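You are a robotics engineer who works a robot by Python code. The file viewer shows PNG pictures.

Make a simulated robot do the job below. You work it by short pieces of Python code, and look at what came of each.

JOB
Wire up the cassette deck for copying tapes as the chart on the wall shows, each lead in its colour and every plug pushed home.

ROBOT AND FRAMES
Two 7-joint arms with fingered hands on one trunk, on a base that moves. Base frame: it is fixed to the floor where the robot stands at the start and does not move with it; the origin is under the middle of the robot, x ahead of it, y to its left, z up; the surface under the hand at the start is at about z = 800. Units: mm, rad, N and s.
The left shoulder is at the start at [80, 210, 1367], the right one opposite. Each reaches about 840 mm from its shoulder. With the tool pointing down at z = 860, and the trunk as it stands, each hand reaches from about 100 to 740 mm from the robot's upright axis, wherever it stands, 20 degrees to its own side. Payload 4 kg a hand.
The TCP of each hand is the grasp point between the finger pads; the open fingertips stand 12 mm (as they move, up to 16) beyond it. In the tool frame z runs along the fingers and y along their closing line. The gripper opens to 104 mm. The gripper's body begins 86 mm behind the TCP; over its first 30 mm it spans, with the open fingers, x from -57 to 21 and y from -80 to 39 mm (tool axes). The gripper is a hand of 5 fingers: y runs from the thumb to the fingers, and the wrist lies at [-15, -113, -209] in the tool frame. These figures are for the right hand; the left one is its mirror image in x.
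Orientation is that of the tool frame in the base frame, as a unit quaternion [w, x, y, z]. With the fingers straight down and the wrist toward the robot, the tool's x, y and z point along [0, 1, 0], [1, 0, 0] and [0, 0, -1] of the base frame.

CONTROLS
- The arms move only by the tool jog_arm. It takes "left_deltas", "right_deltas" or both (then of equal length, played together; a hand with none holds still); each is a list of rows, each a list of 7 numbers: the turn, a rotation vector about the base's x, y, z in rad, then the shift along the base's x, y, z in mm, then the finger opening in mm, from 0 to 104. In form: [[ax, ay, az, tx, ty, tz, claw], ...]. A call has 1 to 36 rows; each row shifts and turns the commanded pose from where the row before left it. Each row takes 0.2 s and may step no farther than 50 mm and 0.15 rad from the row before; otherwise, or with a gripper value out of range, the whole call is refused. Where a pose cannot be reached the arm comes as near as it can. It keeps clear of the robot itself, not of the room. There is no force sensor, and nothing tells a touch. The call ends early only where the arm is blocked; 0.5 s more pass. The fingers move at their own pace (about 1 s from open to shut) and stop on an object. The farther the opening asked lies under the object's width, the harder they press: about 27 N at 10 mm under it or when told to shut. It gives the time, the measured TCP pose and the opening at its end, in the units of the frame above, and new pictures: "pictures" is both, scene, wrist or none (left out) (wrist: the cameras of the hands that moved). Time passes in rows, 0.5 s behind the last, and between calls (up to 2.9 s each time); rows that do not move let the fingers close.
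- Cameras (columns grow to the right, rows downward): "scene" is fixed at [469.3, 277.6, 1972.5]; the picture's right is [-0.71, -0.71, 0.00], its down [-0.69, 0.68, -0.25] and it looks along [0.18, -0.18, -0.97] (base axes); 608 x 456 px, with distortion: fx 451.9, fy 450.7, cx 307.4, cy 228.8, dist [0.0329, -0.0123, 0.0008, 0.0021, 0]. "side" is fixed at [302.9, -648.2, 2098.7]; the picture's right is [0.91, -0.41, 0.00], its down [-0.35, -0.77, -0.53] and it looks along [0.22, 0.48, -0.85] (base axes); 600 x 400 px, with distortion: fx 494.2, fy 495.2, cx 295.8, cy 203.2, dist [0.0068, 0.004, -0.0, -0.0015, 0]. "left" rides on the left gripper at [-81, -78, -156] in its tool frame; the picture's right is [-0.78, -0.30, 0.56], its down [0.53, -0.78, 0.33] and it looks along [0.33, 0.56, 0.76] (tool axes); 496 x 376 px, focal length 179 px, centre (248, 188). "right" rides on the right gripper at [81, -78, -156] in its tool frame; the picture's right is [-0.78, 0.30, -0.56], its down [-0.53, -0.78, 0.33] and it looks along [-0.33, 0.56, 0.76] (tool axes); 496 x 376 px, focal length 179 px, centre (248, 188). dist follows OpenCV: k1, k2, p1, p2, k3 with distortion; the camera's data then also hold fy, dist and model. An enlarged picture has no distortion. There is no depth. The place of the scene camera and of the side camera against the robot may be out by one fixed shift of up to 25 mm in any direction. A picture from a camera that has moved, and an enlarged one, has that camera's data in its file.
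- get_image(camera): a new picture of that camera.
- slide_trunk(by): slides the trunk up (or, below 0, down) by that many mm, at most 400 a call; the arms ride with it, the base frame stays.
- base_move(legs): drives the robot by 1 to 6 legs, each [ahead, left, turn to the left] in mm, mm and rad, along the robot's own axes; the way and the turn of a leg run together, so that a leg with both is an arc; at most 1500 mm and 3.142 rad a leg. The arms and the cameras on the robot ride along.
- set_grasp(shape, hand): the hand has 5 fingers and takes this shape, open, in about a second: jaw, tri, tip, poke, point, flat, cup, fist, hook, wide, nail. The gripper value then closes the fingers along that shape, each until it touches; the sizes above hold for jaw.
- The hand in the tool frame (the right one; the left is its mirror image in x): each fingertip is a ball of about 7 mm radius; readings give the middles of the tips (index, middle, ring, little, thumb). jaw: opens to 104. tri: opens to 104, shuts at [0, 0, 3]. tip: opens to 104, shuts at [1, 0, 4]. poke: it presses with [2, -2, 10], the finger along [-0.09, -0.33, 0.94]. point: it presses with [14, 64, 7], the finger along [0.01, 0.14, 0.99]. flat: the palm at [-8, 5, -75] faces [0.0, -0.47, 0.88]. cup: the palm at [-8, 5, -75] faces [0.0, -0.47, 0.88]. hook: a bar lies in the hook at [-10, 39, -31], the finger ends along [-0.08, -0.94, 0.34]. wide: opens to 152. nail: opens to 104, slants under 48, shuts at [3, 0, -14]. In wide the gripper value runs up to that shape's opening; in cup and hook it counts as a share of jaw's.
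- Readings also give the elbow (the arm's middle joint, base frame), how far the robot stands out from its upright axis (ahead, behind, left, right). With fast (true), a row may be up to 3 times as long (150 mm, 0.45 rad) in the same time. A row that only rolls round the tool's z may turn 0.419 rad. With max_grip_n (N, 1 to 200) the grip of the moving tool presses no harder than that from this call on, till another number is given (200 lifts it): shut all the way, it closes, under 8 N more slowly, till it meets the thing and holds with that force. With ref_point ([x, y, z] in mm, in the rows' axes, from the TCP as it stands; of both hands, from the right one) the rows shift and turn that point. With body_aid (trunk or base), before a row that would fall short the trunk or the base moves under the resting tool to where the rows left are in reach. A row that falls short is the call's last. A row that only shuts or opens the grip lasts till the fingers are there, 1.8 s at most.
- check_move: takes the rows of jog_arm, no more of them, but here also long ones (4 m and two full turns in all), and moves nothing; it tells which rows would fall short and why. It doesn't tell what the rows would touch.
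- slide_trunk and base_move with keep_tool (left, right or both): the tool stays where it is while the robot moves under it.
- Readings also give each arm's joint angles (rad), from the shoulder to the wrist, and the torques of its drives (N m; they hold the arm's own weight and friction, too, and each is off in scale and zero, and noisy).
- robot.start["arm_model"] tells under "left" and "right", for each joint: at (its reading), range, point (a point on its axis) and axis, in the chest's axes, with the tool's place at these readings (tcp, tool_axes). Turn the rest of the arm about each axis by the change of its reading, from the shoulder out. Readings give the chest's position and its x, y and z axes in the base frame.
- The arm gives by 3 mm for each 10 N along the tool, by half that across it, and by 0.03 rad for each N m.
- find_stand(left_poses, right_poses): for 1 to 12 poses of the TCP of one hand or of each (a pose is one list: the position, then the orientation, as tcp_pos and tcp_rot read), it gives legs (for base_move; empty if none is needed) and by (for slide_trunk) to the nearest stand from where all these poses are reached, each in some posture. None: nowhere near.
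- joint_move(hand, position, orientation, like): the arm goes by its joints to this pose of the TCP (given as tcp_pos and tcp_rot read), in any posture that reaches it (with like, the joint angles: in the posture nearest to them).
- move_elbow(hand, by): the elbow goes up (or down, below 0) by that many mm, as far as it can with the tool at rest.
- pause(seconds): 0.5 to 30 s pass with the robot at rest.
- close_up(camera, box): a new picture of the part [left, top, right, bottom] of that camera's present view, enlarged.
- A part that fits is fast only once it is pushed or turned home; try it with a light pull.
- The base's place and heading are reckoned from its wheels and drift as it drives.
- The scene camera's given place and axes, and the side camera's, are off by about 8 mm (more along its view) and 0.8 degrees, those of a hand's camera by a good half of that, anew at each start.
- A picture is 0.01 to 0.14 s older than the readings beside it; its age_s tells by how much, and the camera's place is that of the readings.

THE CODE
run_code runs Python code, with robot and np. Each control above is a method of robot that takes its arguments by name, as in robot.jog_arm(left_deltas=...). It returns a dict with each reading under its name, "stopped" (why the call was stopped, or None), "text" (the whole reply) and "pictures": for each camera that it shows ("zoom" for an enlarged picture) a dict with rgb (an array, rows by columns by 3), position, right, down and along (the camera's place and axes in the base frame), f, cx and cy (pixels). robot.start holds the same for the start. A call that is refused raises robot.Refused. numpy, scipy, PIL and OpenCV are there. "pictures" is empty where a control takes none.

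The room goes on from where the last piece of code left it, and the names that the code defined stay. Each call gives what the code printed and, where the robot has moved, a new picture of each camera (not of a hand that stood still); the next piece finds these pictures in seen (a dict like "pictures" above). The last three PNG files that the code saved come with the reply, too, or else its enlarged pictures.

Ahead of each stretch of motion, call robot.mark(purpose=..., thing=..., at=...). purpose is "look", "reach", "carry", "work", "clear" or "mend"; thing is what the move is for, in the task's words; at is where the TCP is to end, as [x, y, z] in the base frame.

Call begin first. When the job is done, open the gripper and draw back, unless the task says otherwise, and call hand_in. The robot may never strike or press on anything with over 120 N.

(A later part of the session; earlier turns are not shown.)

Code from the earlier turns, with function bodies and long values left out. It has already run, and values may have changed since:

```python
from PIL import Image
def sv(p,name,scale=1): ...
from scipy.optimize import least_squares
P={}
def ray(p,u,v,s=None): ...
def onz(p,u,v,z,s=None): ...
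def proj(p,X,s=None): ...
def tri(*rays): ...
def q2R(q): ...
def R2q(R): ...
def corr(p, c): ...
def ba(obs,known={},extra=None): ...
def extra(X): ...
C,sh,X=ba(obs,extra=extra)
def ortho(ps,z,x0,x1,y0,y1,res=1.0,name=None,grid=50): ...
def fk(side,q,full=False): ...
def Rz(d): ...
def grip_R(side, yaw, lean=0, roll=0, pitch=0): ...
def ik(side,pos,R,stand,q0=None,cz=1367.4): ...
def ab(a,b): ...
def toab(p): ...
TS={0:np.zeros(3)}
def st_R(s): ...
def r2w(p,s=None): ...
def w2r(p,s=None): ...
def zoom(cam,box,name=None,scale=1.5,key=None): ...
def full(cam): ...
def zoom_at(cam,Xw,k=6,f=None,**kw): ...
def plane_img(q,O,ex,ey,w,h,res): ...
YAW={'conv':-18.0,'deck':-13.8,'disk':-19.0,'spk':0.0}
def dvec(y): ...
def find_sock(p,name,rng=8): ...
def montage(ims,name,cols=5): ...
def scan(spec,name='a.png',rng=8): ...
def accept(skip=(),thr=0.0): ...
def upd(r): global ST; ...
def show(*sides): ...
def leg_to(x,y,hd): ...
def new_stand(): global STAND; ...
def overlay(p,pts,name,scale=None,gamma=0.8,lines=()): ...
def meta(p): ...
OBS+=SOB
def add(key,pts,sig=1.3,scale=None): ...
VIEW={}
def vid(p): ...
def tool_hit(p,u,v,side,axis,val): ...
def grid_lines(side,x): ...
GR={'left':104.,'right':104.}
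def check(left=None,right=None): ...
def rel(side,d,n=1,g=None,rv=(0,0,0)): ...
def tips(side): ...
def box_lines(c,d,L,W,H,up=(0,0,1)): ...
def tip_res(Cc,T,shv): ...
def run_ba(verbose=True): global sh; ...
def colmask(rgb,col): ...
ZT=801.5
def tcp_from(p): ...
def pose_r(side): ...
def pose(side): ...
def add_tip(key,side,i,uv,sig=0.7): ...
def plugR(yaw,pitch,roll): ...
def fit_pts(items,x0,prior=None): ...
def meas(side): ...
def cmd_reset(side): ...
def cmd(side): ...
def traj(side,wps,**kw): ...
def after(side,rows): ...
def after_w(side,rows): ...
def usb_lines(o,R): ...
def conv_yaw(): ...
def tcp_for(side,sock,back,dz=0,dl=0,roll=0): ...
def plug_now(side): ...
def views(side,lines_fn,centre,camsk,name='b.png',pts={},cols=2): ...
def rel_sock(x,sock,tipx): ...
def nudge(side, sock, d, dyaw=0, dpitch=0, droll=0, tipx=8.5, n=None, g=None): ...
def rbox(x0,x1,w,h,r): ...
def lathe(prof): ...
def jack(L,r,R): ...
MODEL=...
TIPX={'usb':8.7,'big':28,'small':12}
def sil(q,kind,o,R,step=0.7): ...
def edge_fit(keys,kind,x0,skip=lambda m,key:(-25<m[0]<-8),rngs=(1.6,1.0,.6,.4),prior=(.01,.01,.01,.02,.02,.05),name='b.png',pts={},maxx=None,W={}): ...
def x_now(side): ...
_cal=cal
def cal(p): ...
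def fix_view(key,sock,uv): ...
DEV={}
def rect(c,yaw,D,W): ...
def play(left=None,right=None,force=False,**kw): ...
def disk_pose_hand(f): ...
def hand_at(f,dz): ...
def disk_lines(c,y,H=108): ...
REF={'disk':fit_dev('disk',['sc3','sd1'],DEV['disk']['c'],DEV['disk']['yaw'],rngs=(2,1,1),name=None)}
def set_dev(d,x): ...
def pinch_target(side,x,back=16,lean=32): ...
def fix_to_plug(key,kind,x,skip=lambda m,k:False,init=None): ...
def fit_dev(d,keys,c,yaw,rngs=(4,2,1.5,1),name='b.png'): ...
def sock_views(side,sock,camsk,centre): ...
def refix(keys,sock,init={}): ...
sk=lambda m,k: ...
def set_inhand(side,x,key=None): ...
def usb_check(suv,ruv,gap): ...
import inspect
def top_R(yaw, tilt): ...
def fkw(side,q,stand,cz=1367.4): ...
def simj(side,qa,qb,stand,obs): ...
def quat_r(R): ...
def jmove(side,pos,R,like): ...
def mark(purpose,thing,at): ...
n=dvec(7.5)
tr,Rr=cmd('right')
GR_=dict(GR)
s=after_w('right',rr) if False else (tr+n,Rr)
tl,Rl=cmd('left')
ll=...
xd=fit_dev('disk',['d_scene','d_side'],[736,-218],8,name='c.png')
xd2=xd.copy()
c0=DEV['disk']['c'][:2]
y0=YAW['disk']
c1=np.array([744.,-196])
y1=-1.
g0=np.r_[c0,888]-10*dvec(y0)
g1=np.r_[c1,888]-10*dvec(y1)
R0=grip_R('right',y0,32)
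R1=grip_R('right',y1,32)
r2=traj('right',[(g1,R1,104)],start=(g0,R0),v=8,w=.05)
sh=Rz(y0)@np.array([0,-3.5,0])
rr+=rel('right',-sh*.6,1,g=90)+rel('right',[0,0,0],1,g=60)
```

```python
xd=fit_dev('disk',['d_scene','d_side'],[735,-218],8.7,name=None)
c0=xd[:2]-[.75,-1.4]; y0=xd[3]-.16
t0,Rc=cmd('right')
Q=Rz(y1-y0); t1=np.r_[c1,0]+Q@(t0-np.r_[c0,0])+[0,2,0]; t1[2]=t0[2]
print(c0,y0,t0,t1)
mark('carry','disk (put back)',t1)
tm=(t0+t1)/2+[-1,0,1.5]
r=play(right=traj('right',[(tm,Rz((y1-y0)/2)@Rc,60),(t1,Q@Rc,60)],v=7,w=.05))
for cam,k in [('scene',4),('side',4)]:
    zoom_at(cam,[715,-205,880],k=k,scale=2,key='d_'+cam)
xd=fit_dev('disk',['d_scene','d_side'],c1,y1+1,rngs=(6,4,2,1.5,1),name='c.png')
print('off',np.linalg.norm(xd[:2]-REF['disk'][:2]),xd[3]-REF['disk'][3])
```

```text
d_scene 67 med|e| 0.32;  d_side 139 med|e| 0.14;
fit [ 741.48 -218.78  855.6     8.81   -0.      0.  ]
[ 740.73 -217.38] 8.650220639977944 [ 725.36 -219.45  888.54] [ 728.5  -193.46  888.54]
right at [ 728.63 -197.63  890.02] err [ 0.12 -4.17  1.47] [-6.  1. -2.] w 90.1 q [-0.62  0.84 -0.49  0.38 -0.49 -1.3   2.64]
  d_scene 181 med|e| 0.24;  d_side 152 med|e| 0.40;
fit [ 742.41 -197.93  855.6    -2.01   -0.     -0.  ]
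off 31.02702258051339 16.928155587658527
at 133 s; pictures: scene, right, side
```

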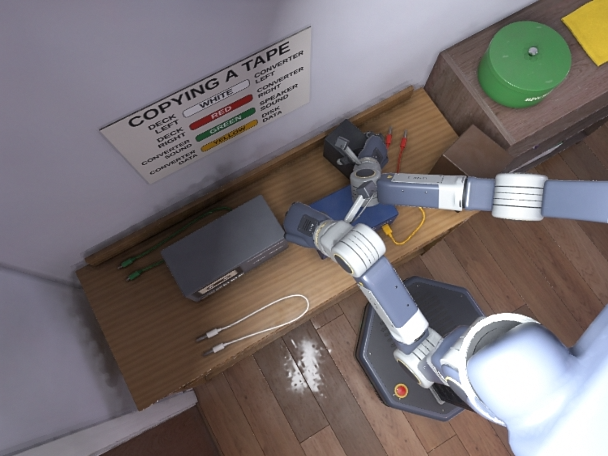

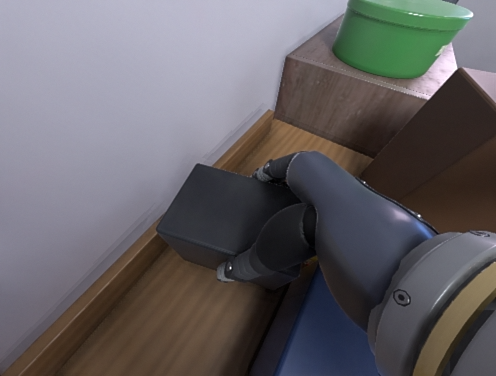

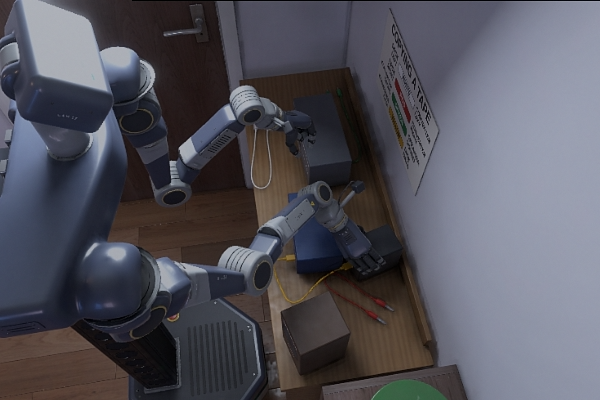

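View /workdir/runs/start0/c.png

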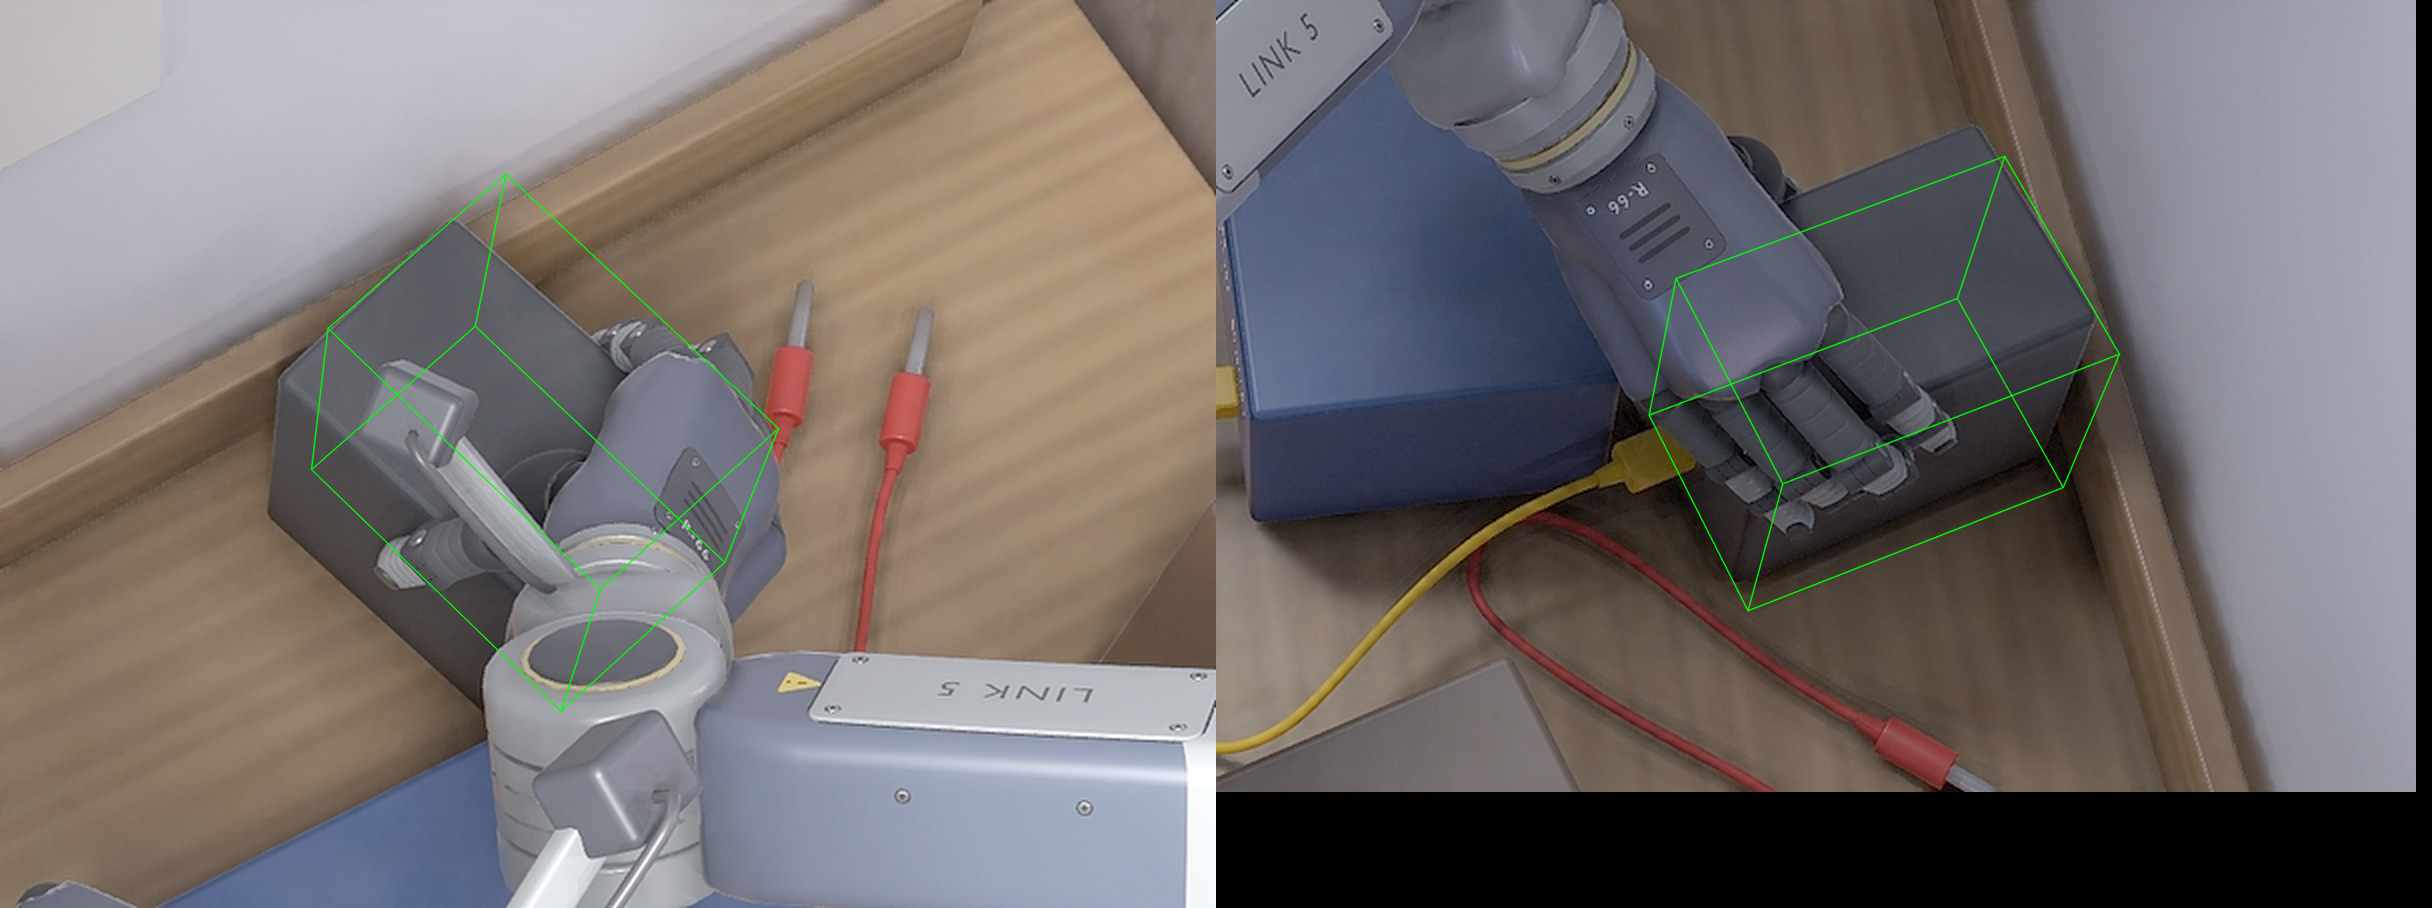

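```python
ks=P['d_scene']; kd=P['d_side']
# corner picks in the montage (scale 2)
obs=[('d_scene',(1,-1,1),(456,219)),('d_scene',(1,1,1),(279,379)),('d_scene',(1,1,-1),(267,514)),
     ('d_side',(1,1,1),(1977-1216,123)),('d_side',(1,-1,1),(2096-1216,320)),('d_side',(1,-1,-1),(2051-1216,457)),('d_side',(-1,-1,-1),(1736-1216,581))]
Dm=np.array([DEV['disk']['D'],DEV['disk']['W'],DEV['disk']['H']-2])/2
def f(x): 
    R=plugR(*x[3:]); return np.concatenate([proj(cal(P[k]),x[:3]+R@(Dm*np.array(s)),2)-np.array(uv) for k,s,uv in obs])
s=least_squares(f,[740,-185,857,-1,0,0]); print(s.x,s.fun.round(1))
R=plugR(*s.x[3:])
for sg in [(1,1,-1),(1,-1,-1),(-1,1,-1),(-1,-1,-1)]: print(sg,s.x[:3]+R@(Dm*np.array(sg)))
print('socket',s.x[:3]+R@np.array([-65,0,-15.5]))
```

```text
[ 746.31 -181.    843.37   -0.81    0.32   -0.85] [-3.2  1.1  0.1 -0.2  1.7 -5.4  0.8  5.3 -1.1 -1.1 -5.5 -3.8  1.2  0.4]
(1, 1, -1) [ 809.91 -141.77  790.02]
(1, -1, -1) [ 808.75 -223.58  791.23]
(-1, 1, -1) [ 684.44 -139.99  789.32]
(-1, -1, -1) [ 683.28 -221.8   790.53]
socket [ 681.4  -180.31  827.51]
at 133 s; pictures: none, as the robot has not moved
```

```python
for cam,k in [('scene',3),('side',3)]:
    zoom_at(cam,[680,-170,860],k=k,scale=2,key='e_'+cam)
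def devlines(d,c=None,yaw=None,col=(0,255,0)):
    c=DEV[d]['c'] if c is None else c; yaw=DEV[d]['yaw'] if yaw is None else yaw
    return [(l,col) for l in box_lines([c[0],c[1],ZT+DEV[d]['H']/2],dvec(yaw),DEV[d]['D'],DEV[d]['W'],DEV[d]['H'])]
montage([overlay(P[k],{},None,gamma=.6,lines=devlines('conv')+devlines('disk',[744,-186],-1,(255,255,0))) for k in ['e_scene','e_side']],'c.png',2)
print(P['d_side'].keys(), P['d_side'].get('fix'))
```

```text
dict_keys(['position', 'right', 'down', 'along', 'f', 'cx', 'cy', 'age_s', 'rgb', 'cam', 'scale', 'stand']) None
at 133 s; pictures: none, as the robot has not moved
```

View /workdir/runs/start0/c.png

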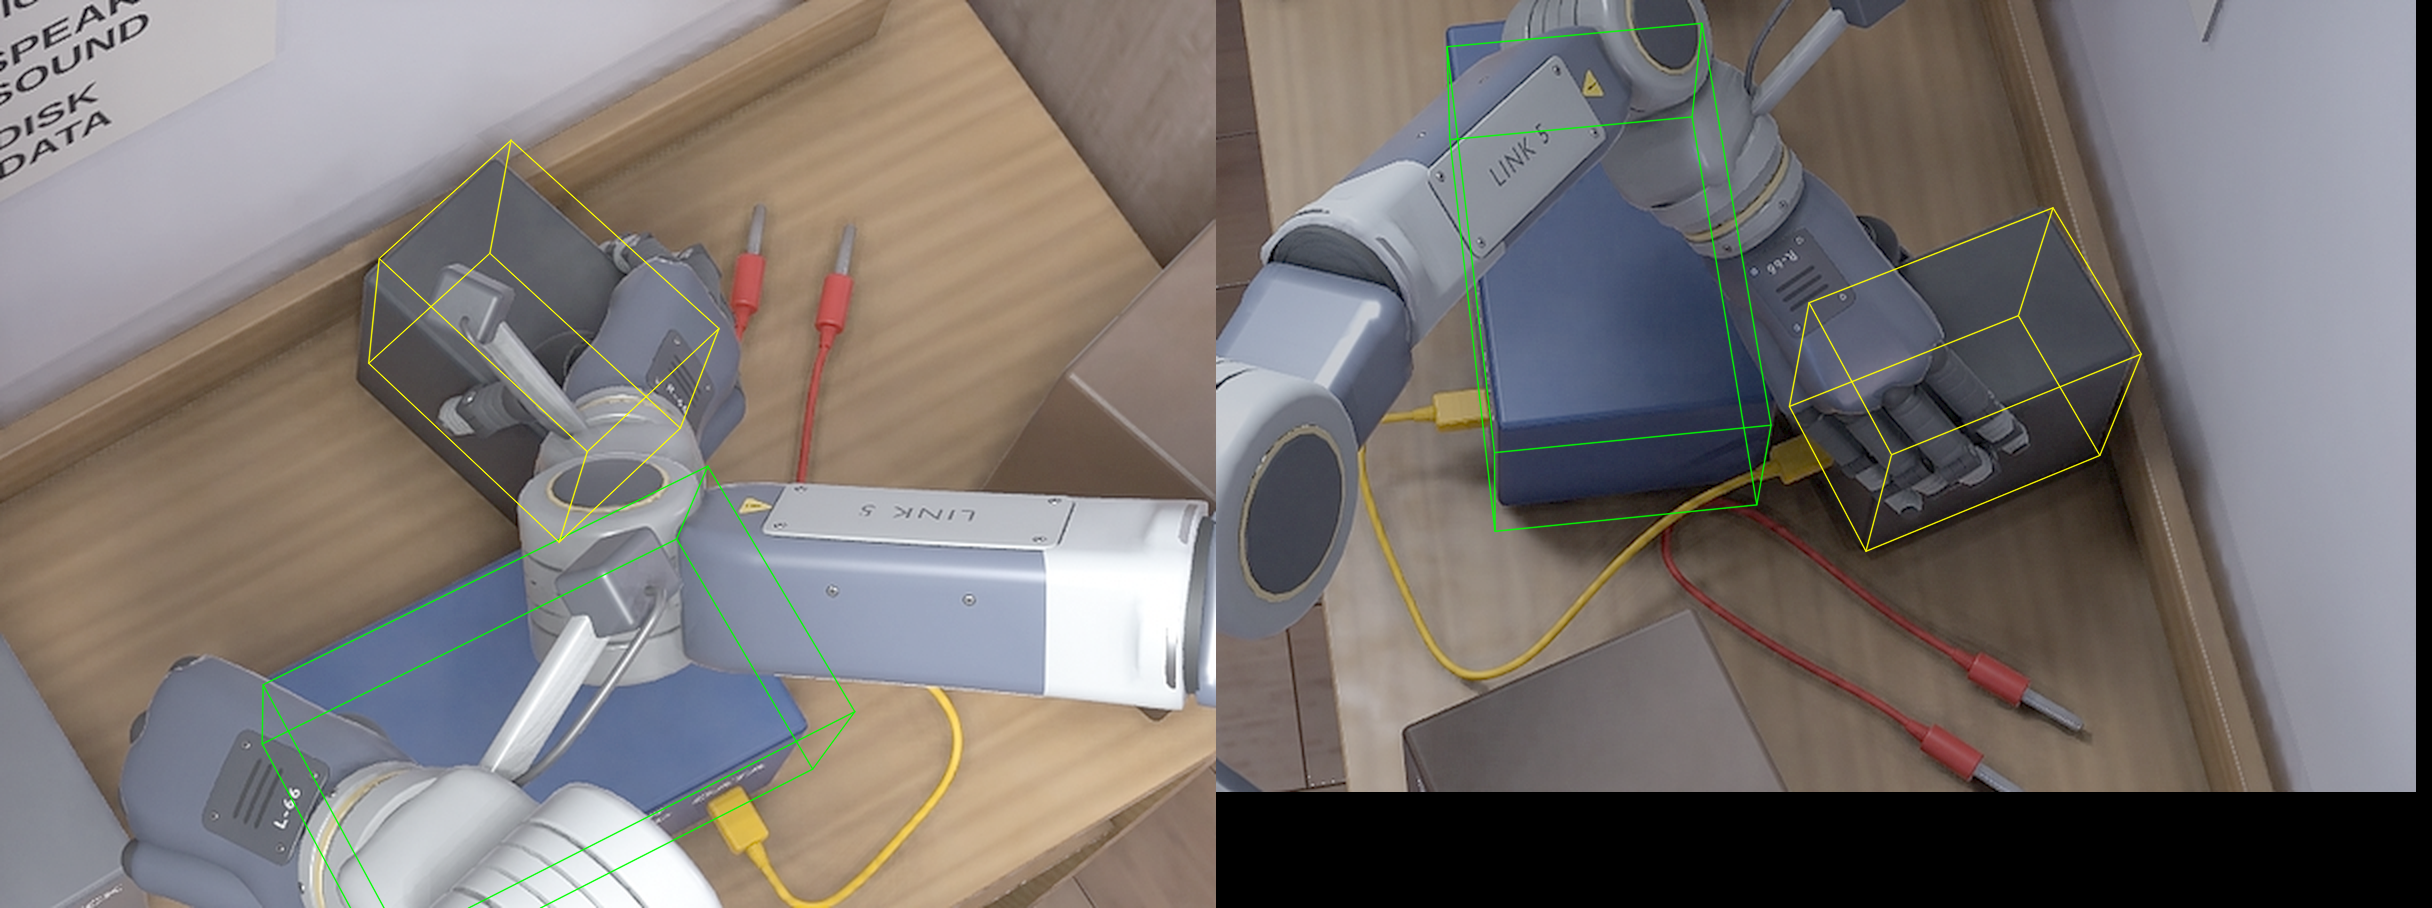

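```python
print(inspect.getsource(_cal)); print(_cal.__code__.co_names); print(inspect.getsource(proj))
import types
used={}
for nm,fn in list(globals().items()):
    if isinstance(fn,types.FunctionType):
        def names(co):
            s=set(co.co_names)
            for c_ in co.co_consts:
                if isinstance(c_,types.CodeType): s|=names(c_)
            return s
        for g_ in names(fn.__code__):
            if g_ in globals() and not isinstance(globals()[g_],(types.FunctionType,types.ModuleType,type)): used.setdefault(g_,[]).append(nm)
print({k:v[:4] for k,v in used.items()})
```

```text
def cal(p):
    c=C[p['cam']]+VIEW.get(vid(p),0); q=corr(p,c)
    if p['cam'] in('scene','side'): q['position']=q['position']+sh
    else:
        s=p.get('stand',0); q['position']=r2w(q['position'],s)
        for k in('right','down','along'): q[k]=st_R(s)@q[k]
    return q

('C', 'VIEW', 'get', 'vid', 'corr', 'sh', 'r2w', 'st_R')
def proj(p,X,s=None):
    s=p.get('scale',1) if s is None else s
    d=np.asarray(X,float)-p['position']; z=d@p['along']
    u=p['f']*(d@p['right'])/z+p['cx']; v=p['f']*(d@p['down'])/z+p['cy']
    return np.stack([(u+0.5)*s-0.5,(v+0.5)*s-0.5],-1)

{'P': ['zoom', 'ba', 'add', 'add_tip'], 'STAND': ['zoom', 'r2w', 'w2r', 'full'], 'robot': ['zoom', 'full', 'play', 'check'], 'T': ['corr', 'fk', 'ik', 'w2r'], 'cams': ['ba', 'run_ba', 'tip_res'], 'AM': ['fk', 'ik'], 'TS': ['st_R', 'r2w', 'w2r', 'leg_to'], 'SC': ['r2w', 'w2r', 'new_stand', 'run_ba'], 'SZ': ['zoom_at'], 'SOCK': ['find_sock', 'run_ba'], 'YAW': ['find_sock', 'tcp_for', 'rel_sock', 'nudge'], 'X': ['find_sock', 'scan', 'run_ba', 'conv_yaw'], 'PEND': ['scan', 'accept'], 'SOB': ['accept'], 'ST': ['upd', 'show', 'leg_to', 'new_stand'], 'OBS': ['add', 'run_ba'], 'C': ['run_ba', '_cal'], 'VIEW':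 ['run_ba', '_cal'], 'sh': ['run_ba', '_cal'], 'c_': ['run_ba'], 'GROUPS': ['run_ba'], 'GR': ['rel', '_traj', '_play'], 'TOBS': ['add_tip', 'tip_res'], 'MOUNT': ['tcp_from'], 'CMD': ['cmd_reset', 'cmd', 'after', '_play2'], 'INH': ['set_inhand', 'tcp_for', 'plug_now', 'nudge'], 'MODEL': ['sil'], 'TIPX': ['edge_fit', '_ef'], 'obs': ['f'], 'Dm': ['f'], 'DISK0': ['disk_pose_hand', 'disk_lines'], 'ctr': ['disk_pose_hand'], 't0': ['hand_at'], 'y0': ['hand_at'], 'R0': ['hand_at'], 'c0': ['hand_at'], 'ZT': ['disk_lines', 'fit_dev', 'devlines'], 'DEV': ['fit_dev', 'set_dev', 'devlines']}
at 133 s; pictures: none, as the robot has not moved
```

```python
import re
def _res(v):
    global sh
    sh=v; out=[]
    for o in OBS:
        if o[1]['cam'] in('scene','side') and not o[0].startswith('disk'):
            out.append((proj(cal(o[1]),X[o[0]],o[1]['scale'])-np.array(o[2]))/o[3])
    return np.concatenate(out)
s_=least_squares(_res,np.zeros(3),loss='soft_l1',f_scale=2); sh=s_.x.copy(); print(sh,np.median(abs(s_.fun)),len(s_.fun))
CALSH=sh.copy()
def _cal(p):
    c=C[p['cam']]+VIEW.get(vid(p),0); q=corr(p,c)
    if p['cam'] in('scene','side'): q['position']=q['position']+CALSH
    else:
        s=p.get('stand',0); q['position']=r2w(q['position'],s)
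        for k in('right','down','along'): q[k]=st_R(s)@q[k]
    return q
import copy; BACKUP=copy.deepcopy(dict(C=C,CALSH=CALSH,TS=TS,X=X,YAW=YAW,DEV=DEV))
xd=fit_dev('disk',['d_scene','d_side'],[740,-197],-1,rngs=(6,4,2,1.5,1),name=None)
print('off',np.linalg.norm(xd[:2]-REF['disk'][:2]),xd[3]-REF['disk'][3])
montage([overlay(P[k],{},None,gamma=.6,lines=devlines('conv')+devlines('disk',xd[:2],xd[3],(255,255,0))) for k in ['e_scene','e_side']],'c.png',2)
```

```text
[ -7.85 -20.22  10.74] 0.33054773593203907 80
  d_scene 198 med|e| 0.20;  d_side 286 med|e| 0.13;
fit [ 738.23 -195.9   855.6    -0.58    0.     -0.  ]
off 31.432237568055832 18.362888734087203
at 133 s; pictures: none, as the robot has not moved
```

View /workdir/runs/start0/c.png

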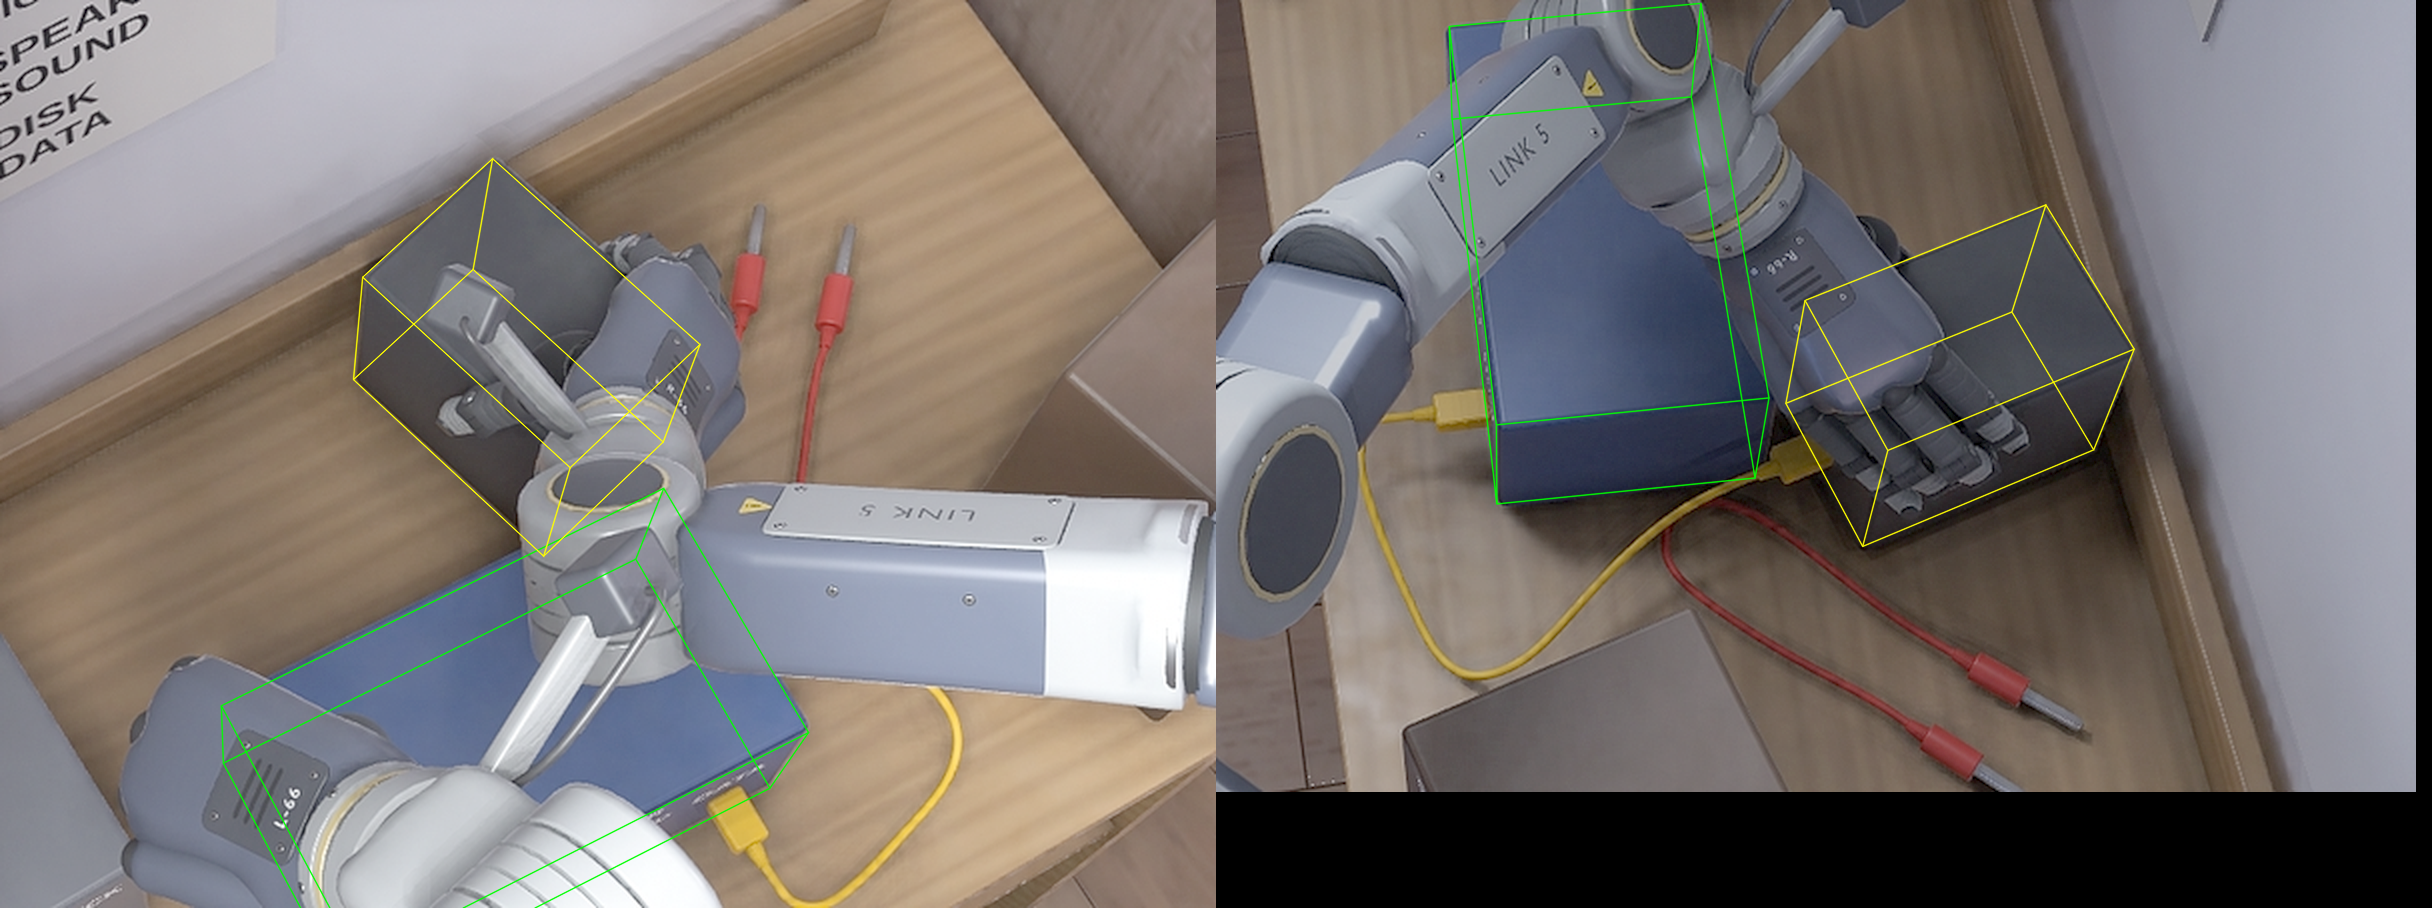

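```python
_run_ba0=run_ba
def run_ba2(verbose=True):
    global sh,CALSH
    sh=CALSH.copy(); keep={k:X[k].copy() for k in X if k.startswith(('disk','conv'))}
    _run_ba0(verbose); CALSH=sh.copy(); X.update(keep)
c0=xd[:2]-[.75,-1.4]; y0=xd[3]-.16; c1=np.array([743,-194.]); y1=-2.2
t0,Rc=cmd('right'); Q=Rz(y1-y0); t1=np.r_[c1,0]+Q@(t0-np.r_[c0,0]); t1[2]=t0[2]; print(c0,y0,t0,t1)
mark('carry','disk (put back)',t1)
r=play(right=traj('right',[(t1,Q@Rc,60)],n=2),blend=0)
t1,Rc=cmd('right'); side_=Rz(y1)@np.array([0,-1.,0])
def rob2w(p,stand): return np.r_[stand[:2],0]+Rz(stand[2])@np.array(p,float)
tuck=rob2w([390,-270,1130],[143,-82,-14.7]); print(tuck)
mark('clear','disk',tuck)
rr=rel('right',4*side_,1,g=80)+rel('right',[0,0,0],1,g=104); GR['right']=104.
rr+=traj('right',[(t1+4*side_+[-8,0,25],Rc,104),(t1+[-25,-10,75],Rc,90),((630,-290,1090),grip_R('right',15,20),50),(tuck,grip_R('right',45,10),30)],start=(t1+4*side_,Rc))
r=play(right=rr)
for cam,k in [('scene',3),('side',3)]:
    zoom_at(cam,[660,-250,860],k=k,scale=2,key='e_'+cam)
xd=fit_dev('disk',['e_scene','e_side'],c1,y1,name='c.png')
print('off',np.linalg.norm(xd[:2]-REF['disk'][:2]),xd[3]-REF['disk'][3])
```

```text
[ 737.48 -194.5 ] -0.7380857013833759 [ 728.54 -194.71  888.99] [ 734.06 -193.98  888.99]
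right at [ 730.88 -195.61  890.4 ] err [-3.19 -1.62  1.41] [ 1.  0. -5.] w 89.9 q [-0.65  0.9  -0.48  0.28 -0.47 -1.28  2.68]
[ 451.72 -442.13 1130.  ]
right at [ 453.68 -440.59 1130.02] err [1.96 1.53 0.02] [ 4.  4. -4.] w 30.4 q [ 0.5   0.24 -0.27  2.35  0.   -1.92  0.39]
  e_scene 177 med|e| 0.17;  e_side 357 med|e| 0.10;
fit [ 740.96 -193.8   855.6    -0.76    0.      0.  ]
off 28.163296934873287 18.176535795416083
at 139 s; pictures: scene, right, side
```

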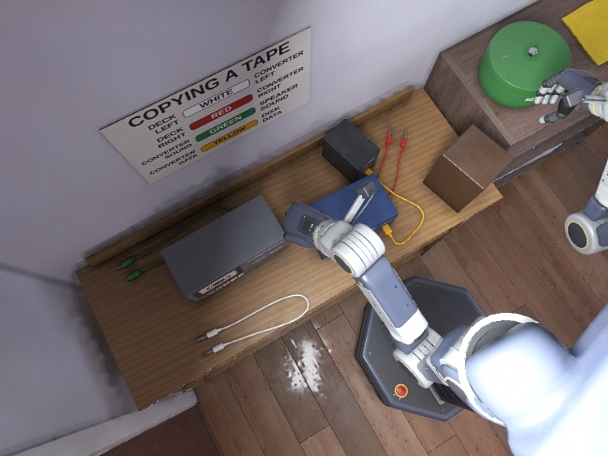

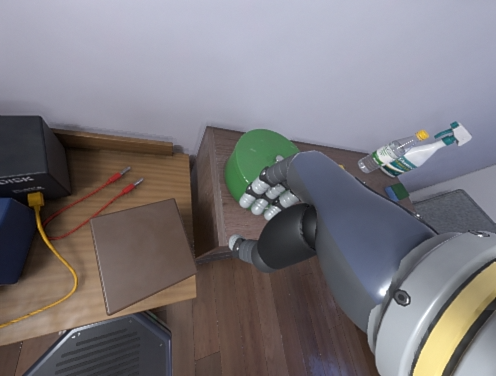

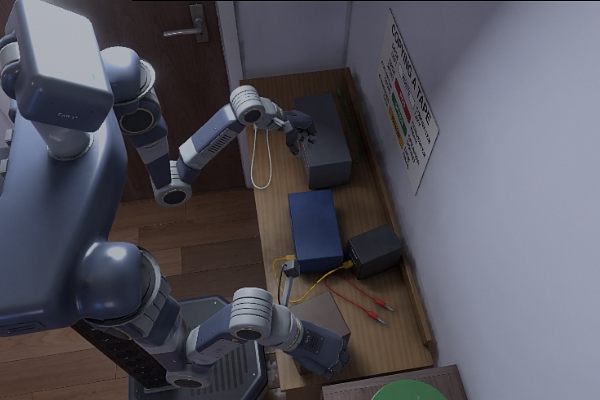

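View /workdir/runs/start0/c.png

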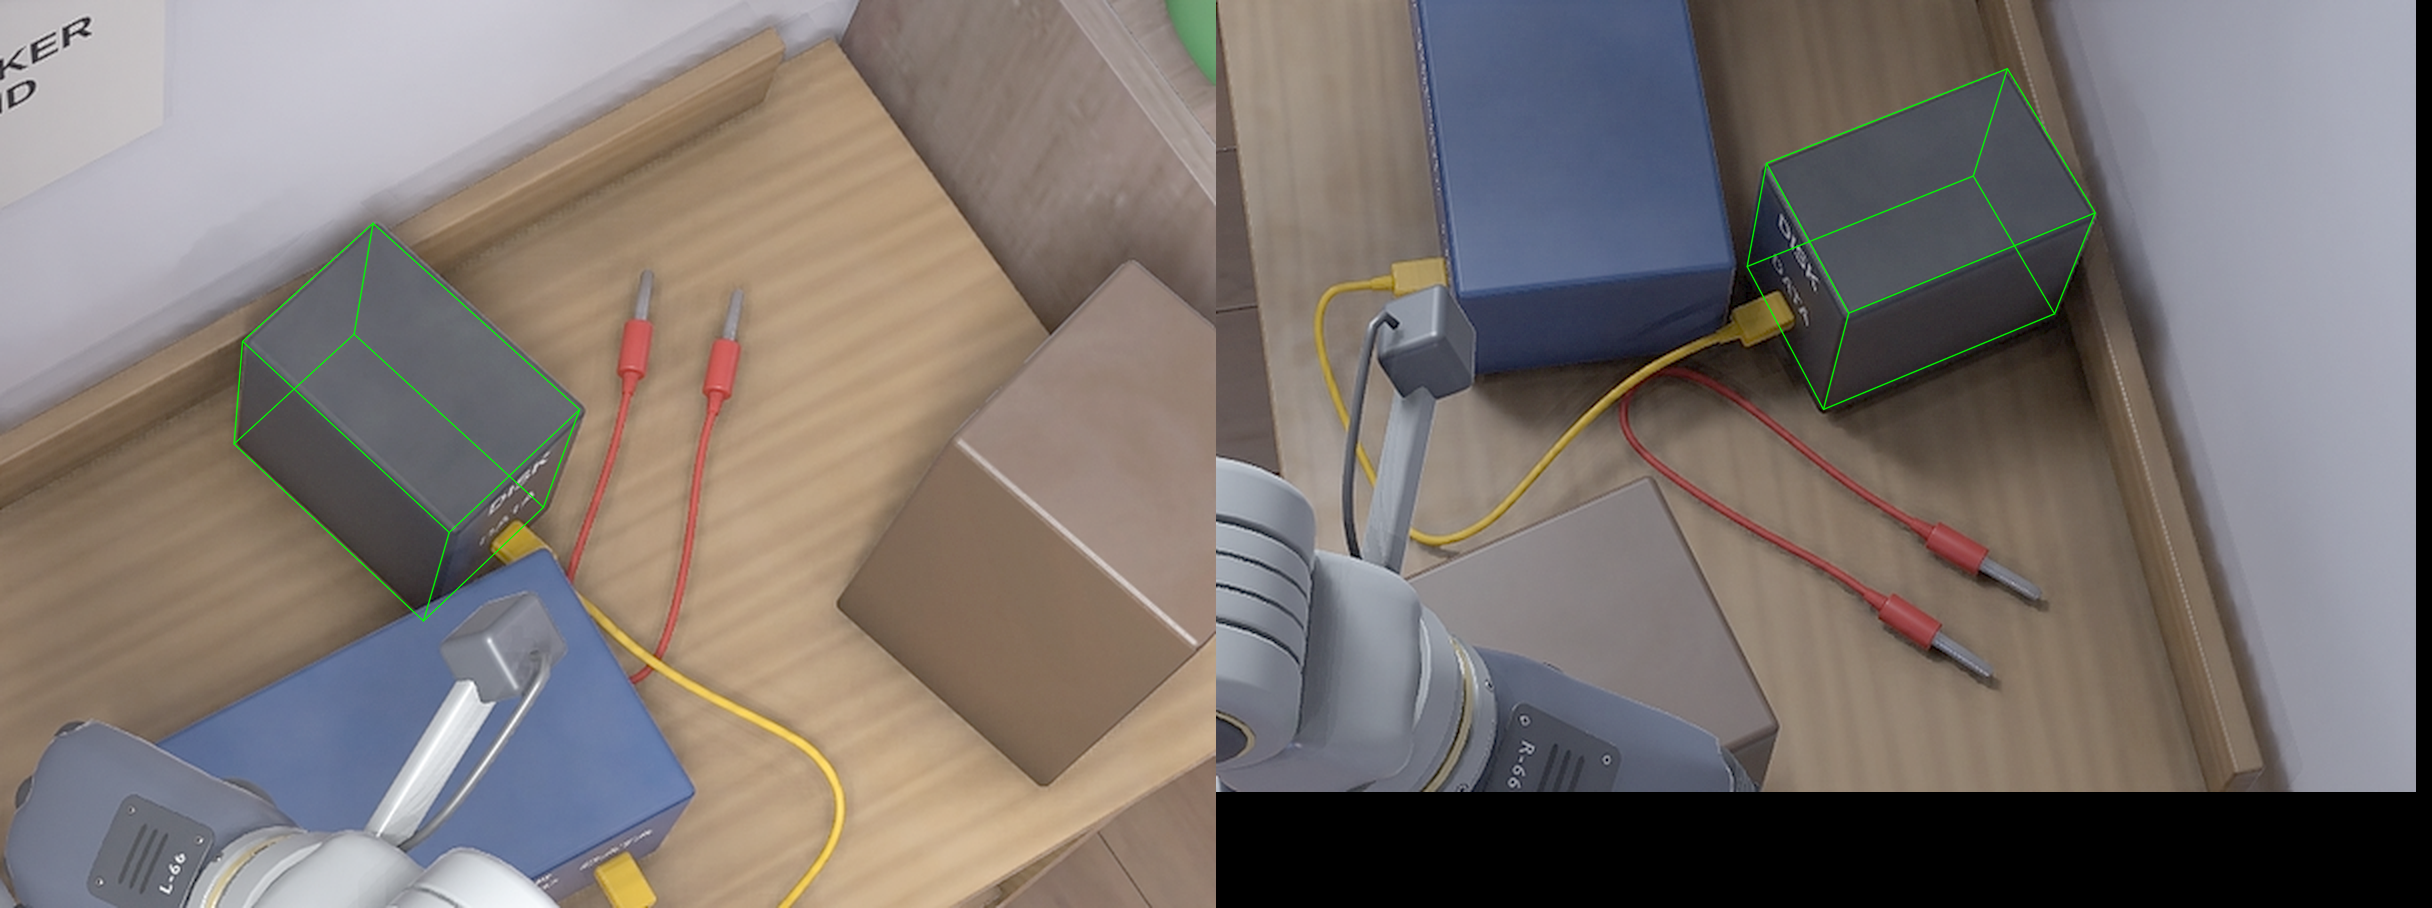

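```python
xd2=xd.copy(); xd2[:2]-=[.75,-1.4]; xd2[3]-=.16; set_dev('disk',xd2)
obs_=[('e_scene',(1,1,1),(955,438)),('e_scene',(1,-1,1),(1131,259)),('e_scene',(-1,1,1),(1197,648)),('e_scene',(1,1,-1),(836,604)),('e_scene',(-1,1,-1),(1045,787)),
      ('e_side',(1,1,1),(1649-1216,475)),('e_side',(1,-1,1),(1781-1216,723))]
def f_(x):
    return np.concatenate([proj(cal(P[k]),np.r_[x[:2],ZT+1+x[5]/2]+Rz(x[2])@(x[3:6]/2*np.array(s)),2)-np.array(uv) for k,s,uv in obs_])
s_=least_squares(f_,[482,-347,0,125,110,188]); print(s_.x,s_.fun.round(1)); xs=s_.x
DEV['spk']=dict(c=np.r_[xs[:2],ZT+1+xs[5]],yaw=xs[2],D=xs[3],W=xs[4],H=xs[5]+1,loc={'spk_S':np.array([-xs[3]/2-2.2,0,840.8])}); YAW['spk']=xs[2]
X['spk_S']=np.r_[xs[:2],0]+Rz(xs[2])@DEV['spk']['loc']['spk_S']; print(X['spk_S'],toab(X['spk_S']))
for cam in['scene','side']: zoom_at(cam,[685,-340,808],k=6,scale=2,key='p_'+cam)
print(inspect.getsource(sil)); print(MODEL['big'],MODEL['small'],TIPX)
xr1=edge_fit(['p_scene','p_side'],'big',[705,-331,808,-56,0,0],skip=lambda m,k:m[0]<-30,rngs=(5,3,2,1,.6),prior=(.01,.01,.01,.01,1,10),name='a.png')
xr2=edge_fit(['p_scene','p_side'],'big',[668,-352,808,-58,0,0],skip=lambda m,k:m[0]<-30,rngs=(5,3,2,1,.6),prior=(.01,.01,.01,.01,1,10),name='b.png')
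montage([np.array(Image.open(n_)) for n_ in('a.png','b.png')],'c.png',1)
```

```text
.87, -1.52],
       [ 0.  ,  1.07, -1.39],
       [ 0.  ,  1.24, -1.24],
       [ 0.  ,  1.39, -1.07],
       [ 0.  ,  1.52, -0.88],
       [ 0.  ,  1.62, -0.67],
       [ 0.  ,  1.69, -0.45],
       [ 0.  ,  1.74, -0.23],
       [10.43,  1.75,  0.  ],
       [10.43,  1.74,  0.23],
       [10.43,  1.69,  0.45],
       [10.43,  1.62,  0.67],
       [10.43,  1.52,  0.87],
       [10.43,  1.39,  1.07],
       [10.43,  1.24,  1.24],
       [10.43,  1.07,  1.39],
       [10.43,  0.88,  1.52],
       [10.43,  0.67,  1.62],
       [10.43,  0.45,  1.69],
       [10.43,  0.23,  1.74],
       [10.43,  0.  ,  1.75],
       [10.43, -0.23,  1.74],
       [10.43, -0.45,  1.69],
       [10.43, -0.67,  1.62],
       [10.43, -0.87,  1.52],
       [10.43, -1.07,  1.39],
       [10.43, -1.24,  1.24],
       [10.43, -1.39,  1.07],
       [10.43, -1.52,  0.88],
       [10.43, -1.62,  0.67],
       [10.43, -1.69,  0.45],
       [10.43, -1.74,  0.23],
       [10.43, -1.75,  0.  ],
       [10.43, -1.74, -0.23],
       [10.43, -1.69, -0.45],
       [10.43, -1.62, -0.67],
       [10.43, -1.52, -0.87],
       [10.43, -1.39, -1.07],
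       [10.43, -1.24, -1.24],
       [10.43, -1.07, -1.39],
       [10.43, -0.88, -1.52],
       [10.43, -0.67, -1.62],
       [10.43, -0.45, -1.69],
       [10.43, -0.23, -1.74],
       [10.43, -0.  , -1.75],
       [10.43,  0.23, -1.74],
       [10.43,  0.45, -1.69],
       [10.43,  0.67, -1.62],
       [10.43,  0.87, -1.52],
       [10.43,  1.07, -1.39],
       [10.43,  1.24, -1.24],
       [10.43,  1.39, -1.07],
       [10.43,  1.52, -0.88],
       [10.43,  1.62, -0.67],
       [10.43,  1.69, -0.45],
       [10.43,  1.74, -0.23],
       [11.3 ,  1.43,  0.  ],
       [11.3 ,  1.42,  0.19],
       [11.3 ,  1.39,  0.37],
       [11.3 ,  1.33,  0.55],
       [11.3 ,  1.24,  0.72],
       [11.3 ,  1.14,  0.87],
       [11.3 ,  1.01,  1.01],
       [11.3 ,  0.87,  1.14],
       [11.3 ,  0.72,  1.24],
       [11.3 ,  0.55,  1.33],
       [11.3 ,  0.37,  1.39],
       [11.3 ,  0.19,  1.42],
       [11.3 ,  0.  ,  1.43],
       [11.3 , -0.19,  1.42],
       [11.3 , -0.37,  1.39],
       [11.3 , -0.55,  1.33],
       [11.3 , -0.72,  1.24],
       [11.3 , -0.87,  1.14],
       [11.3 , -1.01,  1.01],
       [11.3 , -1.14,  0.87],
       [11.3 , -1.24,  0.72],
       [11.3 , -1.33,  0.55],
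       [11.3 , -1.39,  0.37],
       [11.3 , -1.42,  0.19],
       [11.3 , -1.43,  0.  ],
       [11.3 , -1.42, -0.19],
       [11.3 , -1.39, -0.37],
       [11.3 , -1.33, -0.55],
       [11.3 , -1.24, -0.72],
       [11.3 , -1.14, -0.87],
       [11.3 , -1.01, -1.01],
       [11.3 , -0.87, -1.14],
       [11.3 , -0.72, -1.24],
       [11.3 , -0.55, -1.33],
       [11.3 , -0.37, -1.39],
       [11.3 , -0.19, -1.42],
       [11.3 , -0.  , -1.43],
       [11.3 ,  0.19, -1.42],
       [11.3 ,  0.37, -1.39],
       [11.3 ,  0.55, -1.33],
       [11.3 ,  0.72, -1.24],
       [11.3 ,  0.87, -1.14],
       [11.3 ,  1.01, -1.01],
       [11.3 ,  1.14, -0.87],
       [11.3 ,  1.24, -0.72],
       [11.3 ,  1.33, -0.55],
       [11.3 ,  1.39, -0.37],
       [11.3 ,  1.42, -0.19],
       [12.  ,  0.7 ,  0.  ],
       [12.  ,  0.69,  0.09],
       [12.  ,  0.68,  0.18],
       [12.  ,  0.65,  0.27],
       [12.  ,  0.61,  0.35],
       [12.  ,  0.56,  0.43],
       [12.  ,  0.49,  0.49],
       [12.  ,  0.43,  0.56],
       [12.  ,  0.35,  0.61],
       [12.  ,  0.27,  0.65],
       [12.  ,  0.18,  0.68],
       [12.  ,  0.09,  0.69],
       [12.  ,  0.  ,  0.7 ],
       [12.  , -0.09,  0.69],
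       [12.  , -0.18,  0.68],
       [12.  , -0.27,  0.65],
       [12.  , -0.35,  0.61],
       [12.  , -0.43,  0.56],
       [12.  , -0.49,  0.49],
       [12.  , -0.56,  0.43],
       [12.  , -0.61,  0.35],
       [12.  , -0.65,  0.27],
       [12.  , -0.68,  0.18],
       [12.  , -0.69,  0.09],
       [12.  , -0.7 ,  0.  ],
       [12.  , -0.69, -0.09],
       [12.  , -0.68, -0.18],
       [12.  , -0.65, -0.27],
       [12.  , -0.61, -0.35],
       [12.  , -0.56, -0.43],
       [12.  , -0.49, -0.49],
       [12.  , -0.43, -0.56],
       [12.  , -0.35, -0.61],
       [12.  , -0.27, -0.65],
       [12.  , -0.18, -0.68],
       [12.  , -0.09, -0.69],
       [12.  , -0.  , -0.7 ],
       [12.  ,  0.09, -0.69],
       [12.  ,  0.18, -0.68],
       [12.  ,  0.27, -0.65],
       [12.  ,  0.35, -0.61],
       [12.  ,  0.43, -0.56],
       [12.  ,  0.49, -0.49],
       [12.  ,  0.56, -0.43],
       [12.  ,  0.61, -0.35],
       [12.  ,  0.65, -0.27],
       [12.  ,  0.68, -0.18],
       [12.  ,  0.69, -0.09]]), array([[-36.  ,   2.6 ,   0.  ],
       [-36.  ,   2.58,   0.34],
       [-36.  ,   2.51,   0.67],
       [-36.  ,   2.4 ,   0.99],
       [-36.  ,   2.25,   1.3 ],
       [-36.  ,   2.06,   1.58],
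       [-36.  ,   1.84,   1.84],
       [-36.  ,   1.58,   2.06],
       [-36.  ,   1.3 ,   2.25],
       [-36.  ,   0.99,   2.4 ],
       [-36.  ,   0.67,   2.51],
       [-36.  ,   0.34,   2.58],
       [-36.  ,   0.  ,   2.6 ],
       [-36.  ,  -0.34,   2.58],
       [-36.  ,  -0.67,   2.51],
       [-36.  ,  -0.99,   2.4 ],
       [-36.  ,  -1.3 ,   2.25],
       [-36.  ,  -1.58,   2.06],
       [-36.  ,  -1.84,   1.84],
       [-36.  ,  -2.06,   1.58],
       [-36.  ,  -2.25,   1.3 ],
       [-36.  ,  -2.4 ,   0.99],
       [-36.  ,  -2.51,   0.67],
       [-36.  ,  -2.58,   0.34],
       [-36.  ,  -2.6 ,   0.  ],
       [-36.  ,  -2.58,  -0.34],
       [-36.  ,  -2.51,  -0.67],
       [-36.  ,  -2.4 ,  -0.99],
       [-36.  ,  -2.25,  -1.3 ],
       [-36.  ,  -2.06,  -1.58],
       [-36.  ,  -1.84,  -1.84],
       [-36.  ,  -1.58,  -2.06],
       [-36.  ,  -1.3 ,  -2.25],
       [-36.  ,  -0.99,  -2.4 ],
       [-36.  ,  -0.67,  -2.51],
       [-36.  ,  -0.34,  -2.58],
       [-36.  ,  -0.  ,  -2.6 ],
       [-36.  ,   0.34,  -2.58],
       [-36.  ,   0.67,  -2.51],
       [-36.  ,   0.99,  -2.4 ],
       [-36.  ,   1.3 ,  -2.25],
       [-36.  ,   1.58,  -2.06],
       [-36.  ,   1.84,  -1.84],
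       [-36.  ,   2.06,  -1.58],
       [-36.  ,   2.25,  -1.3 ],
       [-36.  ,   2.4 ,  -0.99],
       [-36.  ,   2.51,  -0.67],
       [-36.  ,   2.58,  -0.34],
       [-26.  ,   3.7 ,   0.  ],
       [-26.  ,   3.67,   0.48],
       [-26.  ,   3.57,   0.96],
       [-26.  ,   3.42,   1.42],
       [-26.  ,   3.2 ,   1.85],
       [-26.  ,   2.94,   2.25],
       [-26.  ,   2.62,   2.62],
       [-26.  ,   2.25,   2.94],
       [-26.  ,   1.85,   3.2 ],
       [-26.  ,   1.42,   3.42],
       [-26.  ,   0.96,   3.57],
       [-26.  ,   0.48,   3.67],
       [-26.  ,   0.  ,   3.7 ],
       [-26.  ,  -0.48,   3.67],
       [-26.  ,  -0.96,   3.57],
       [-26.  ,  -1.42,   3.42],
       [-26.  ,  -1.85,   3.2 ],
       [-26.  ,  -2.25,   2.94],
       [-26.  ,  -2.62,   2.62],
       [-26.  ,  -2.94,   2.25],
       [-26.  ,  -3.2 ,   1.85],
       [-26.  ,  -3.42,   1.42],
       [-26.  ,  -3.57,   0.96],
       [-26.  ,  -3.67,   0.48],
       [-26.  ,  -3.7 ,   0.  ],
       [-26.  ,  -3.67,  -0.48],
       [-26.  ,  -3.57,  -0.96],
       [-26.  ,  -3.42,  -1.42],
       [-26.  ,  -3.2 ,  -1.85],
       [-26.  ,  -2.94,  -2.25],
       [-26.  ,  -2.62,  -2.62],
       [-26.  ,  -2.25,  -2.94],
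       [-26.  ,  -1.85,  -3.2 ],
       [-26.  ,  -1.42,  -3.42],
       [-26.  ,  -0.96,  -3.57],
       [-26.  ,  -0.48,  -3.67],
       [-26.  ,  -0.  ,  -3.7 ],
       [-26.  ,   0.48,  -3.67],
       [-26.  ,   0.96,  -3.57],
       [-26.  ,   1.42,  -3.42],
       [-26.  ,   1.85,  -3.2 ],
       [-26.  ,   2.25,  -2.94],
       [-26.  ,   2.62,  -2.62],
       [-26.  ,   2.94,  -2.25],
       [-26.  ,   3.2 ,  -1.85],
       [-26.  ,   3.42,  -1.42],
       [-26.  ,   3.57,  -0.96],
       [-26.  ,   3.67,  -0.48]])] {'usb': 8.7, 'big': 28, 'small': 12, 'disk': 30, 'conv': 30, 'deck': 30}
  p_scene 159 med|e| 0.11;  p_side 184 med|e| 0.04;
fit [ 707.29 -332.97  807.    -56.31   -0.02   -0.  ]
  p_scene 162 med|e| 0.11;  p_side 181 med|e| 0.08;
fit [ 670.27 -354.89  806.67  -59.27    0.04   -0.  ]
at 139 s; pictures: a.png, b.png, c.png
```

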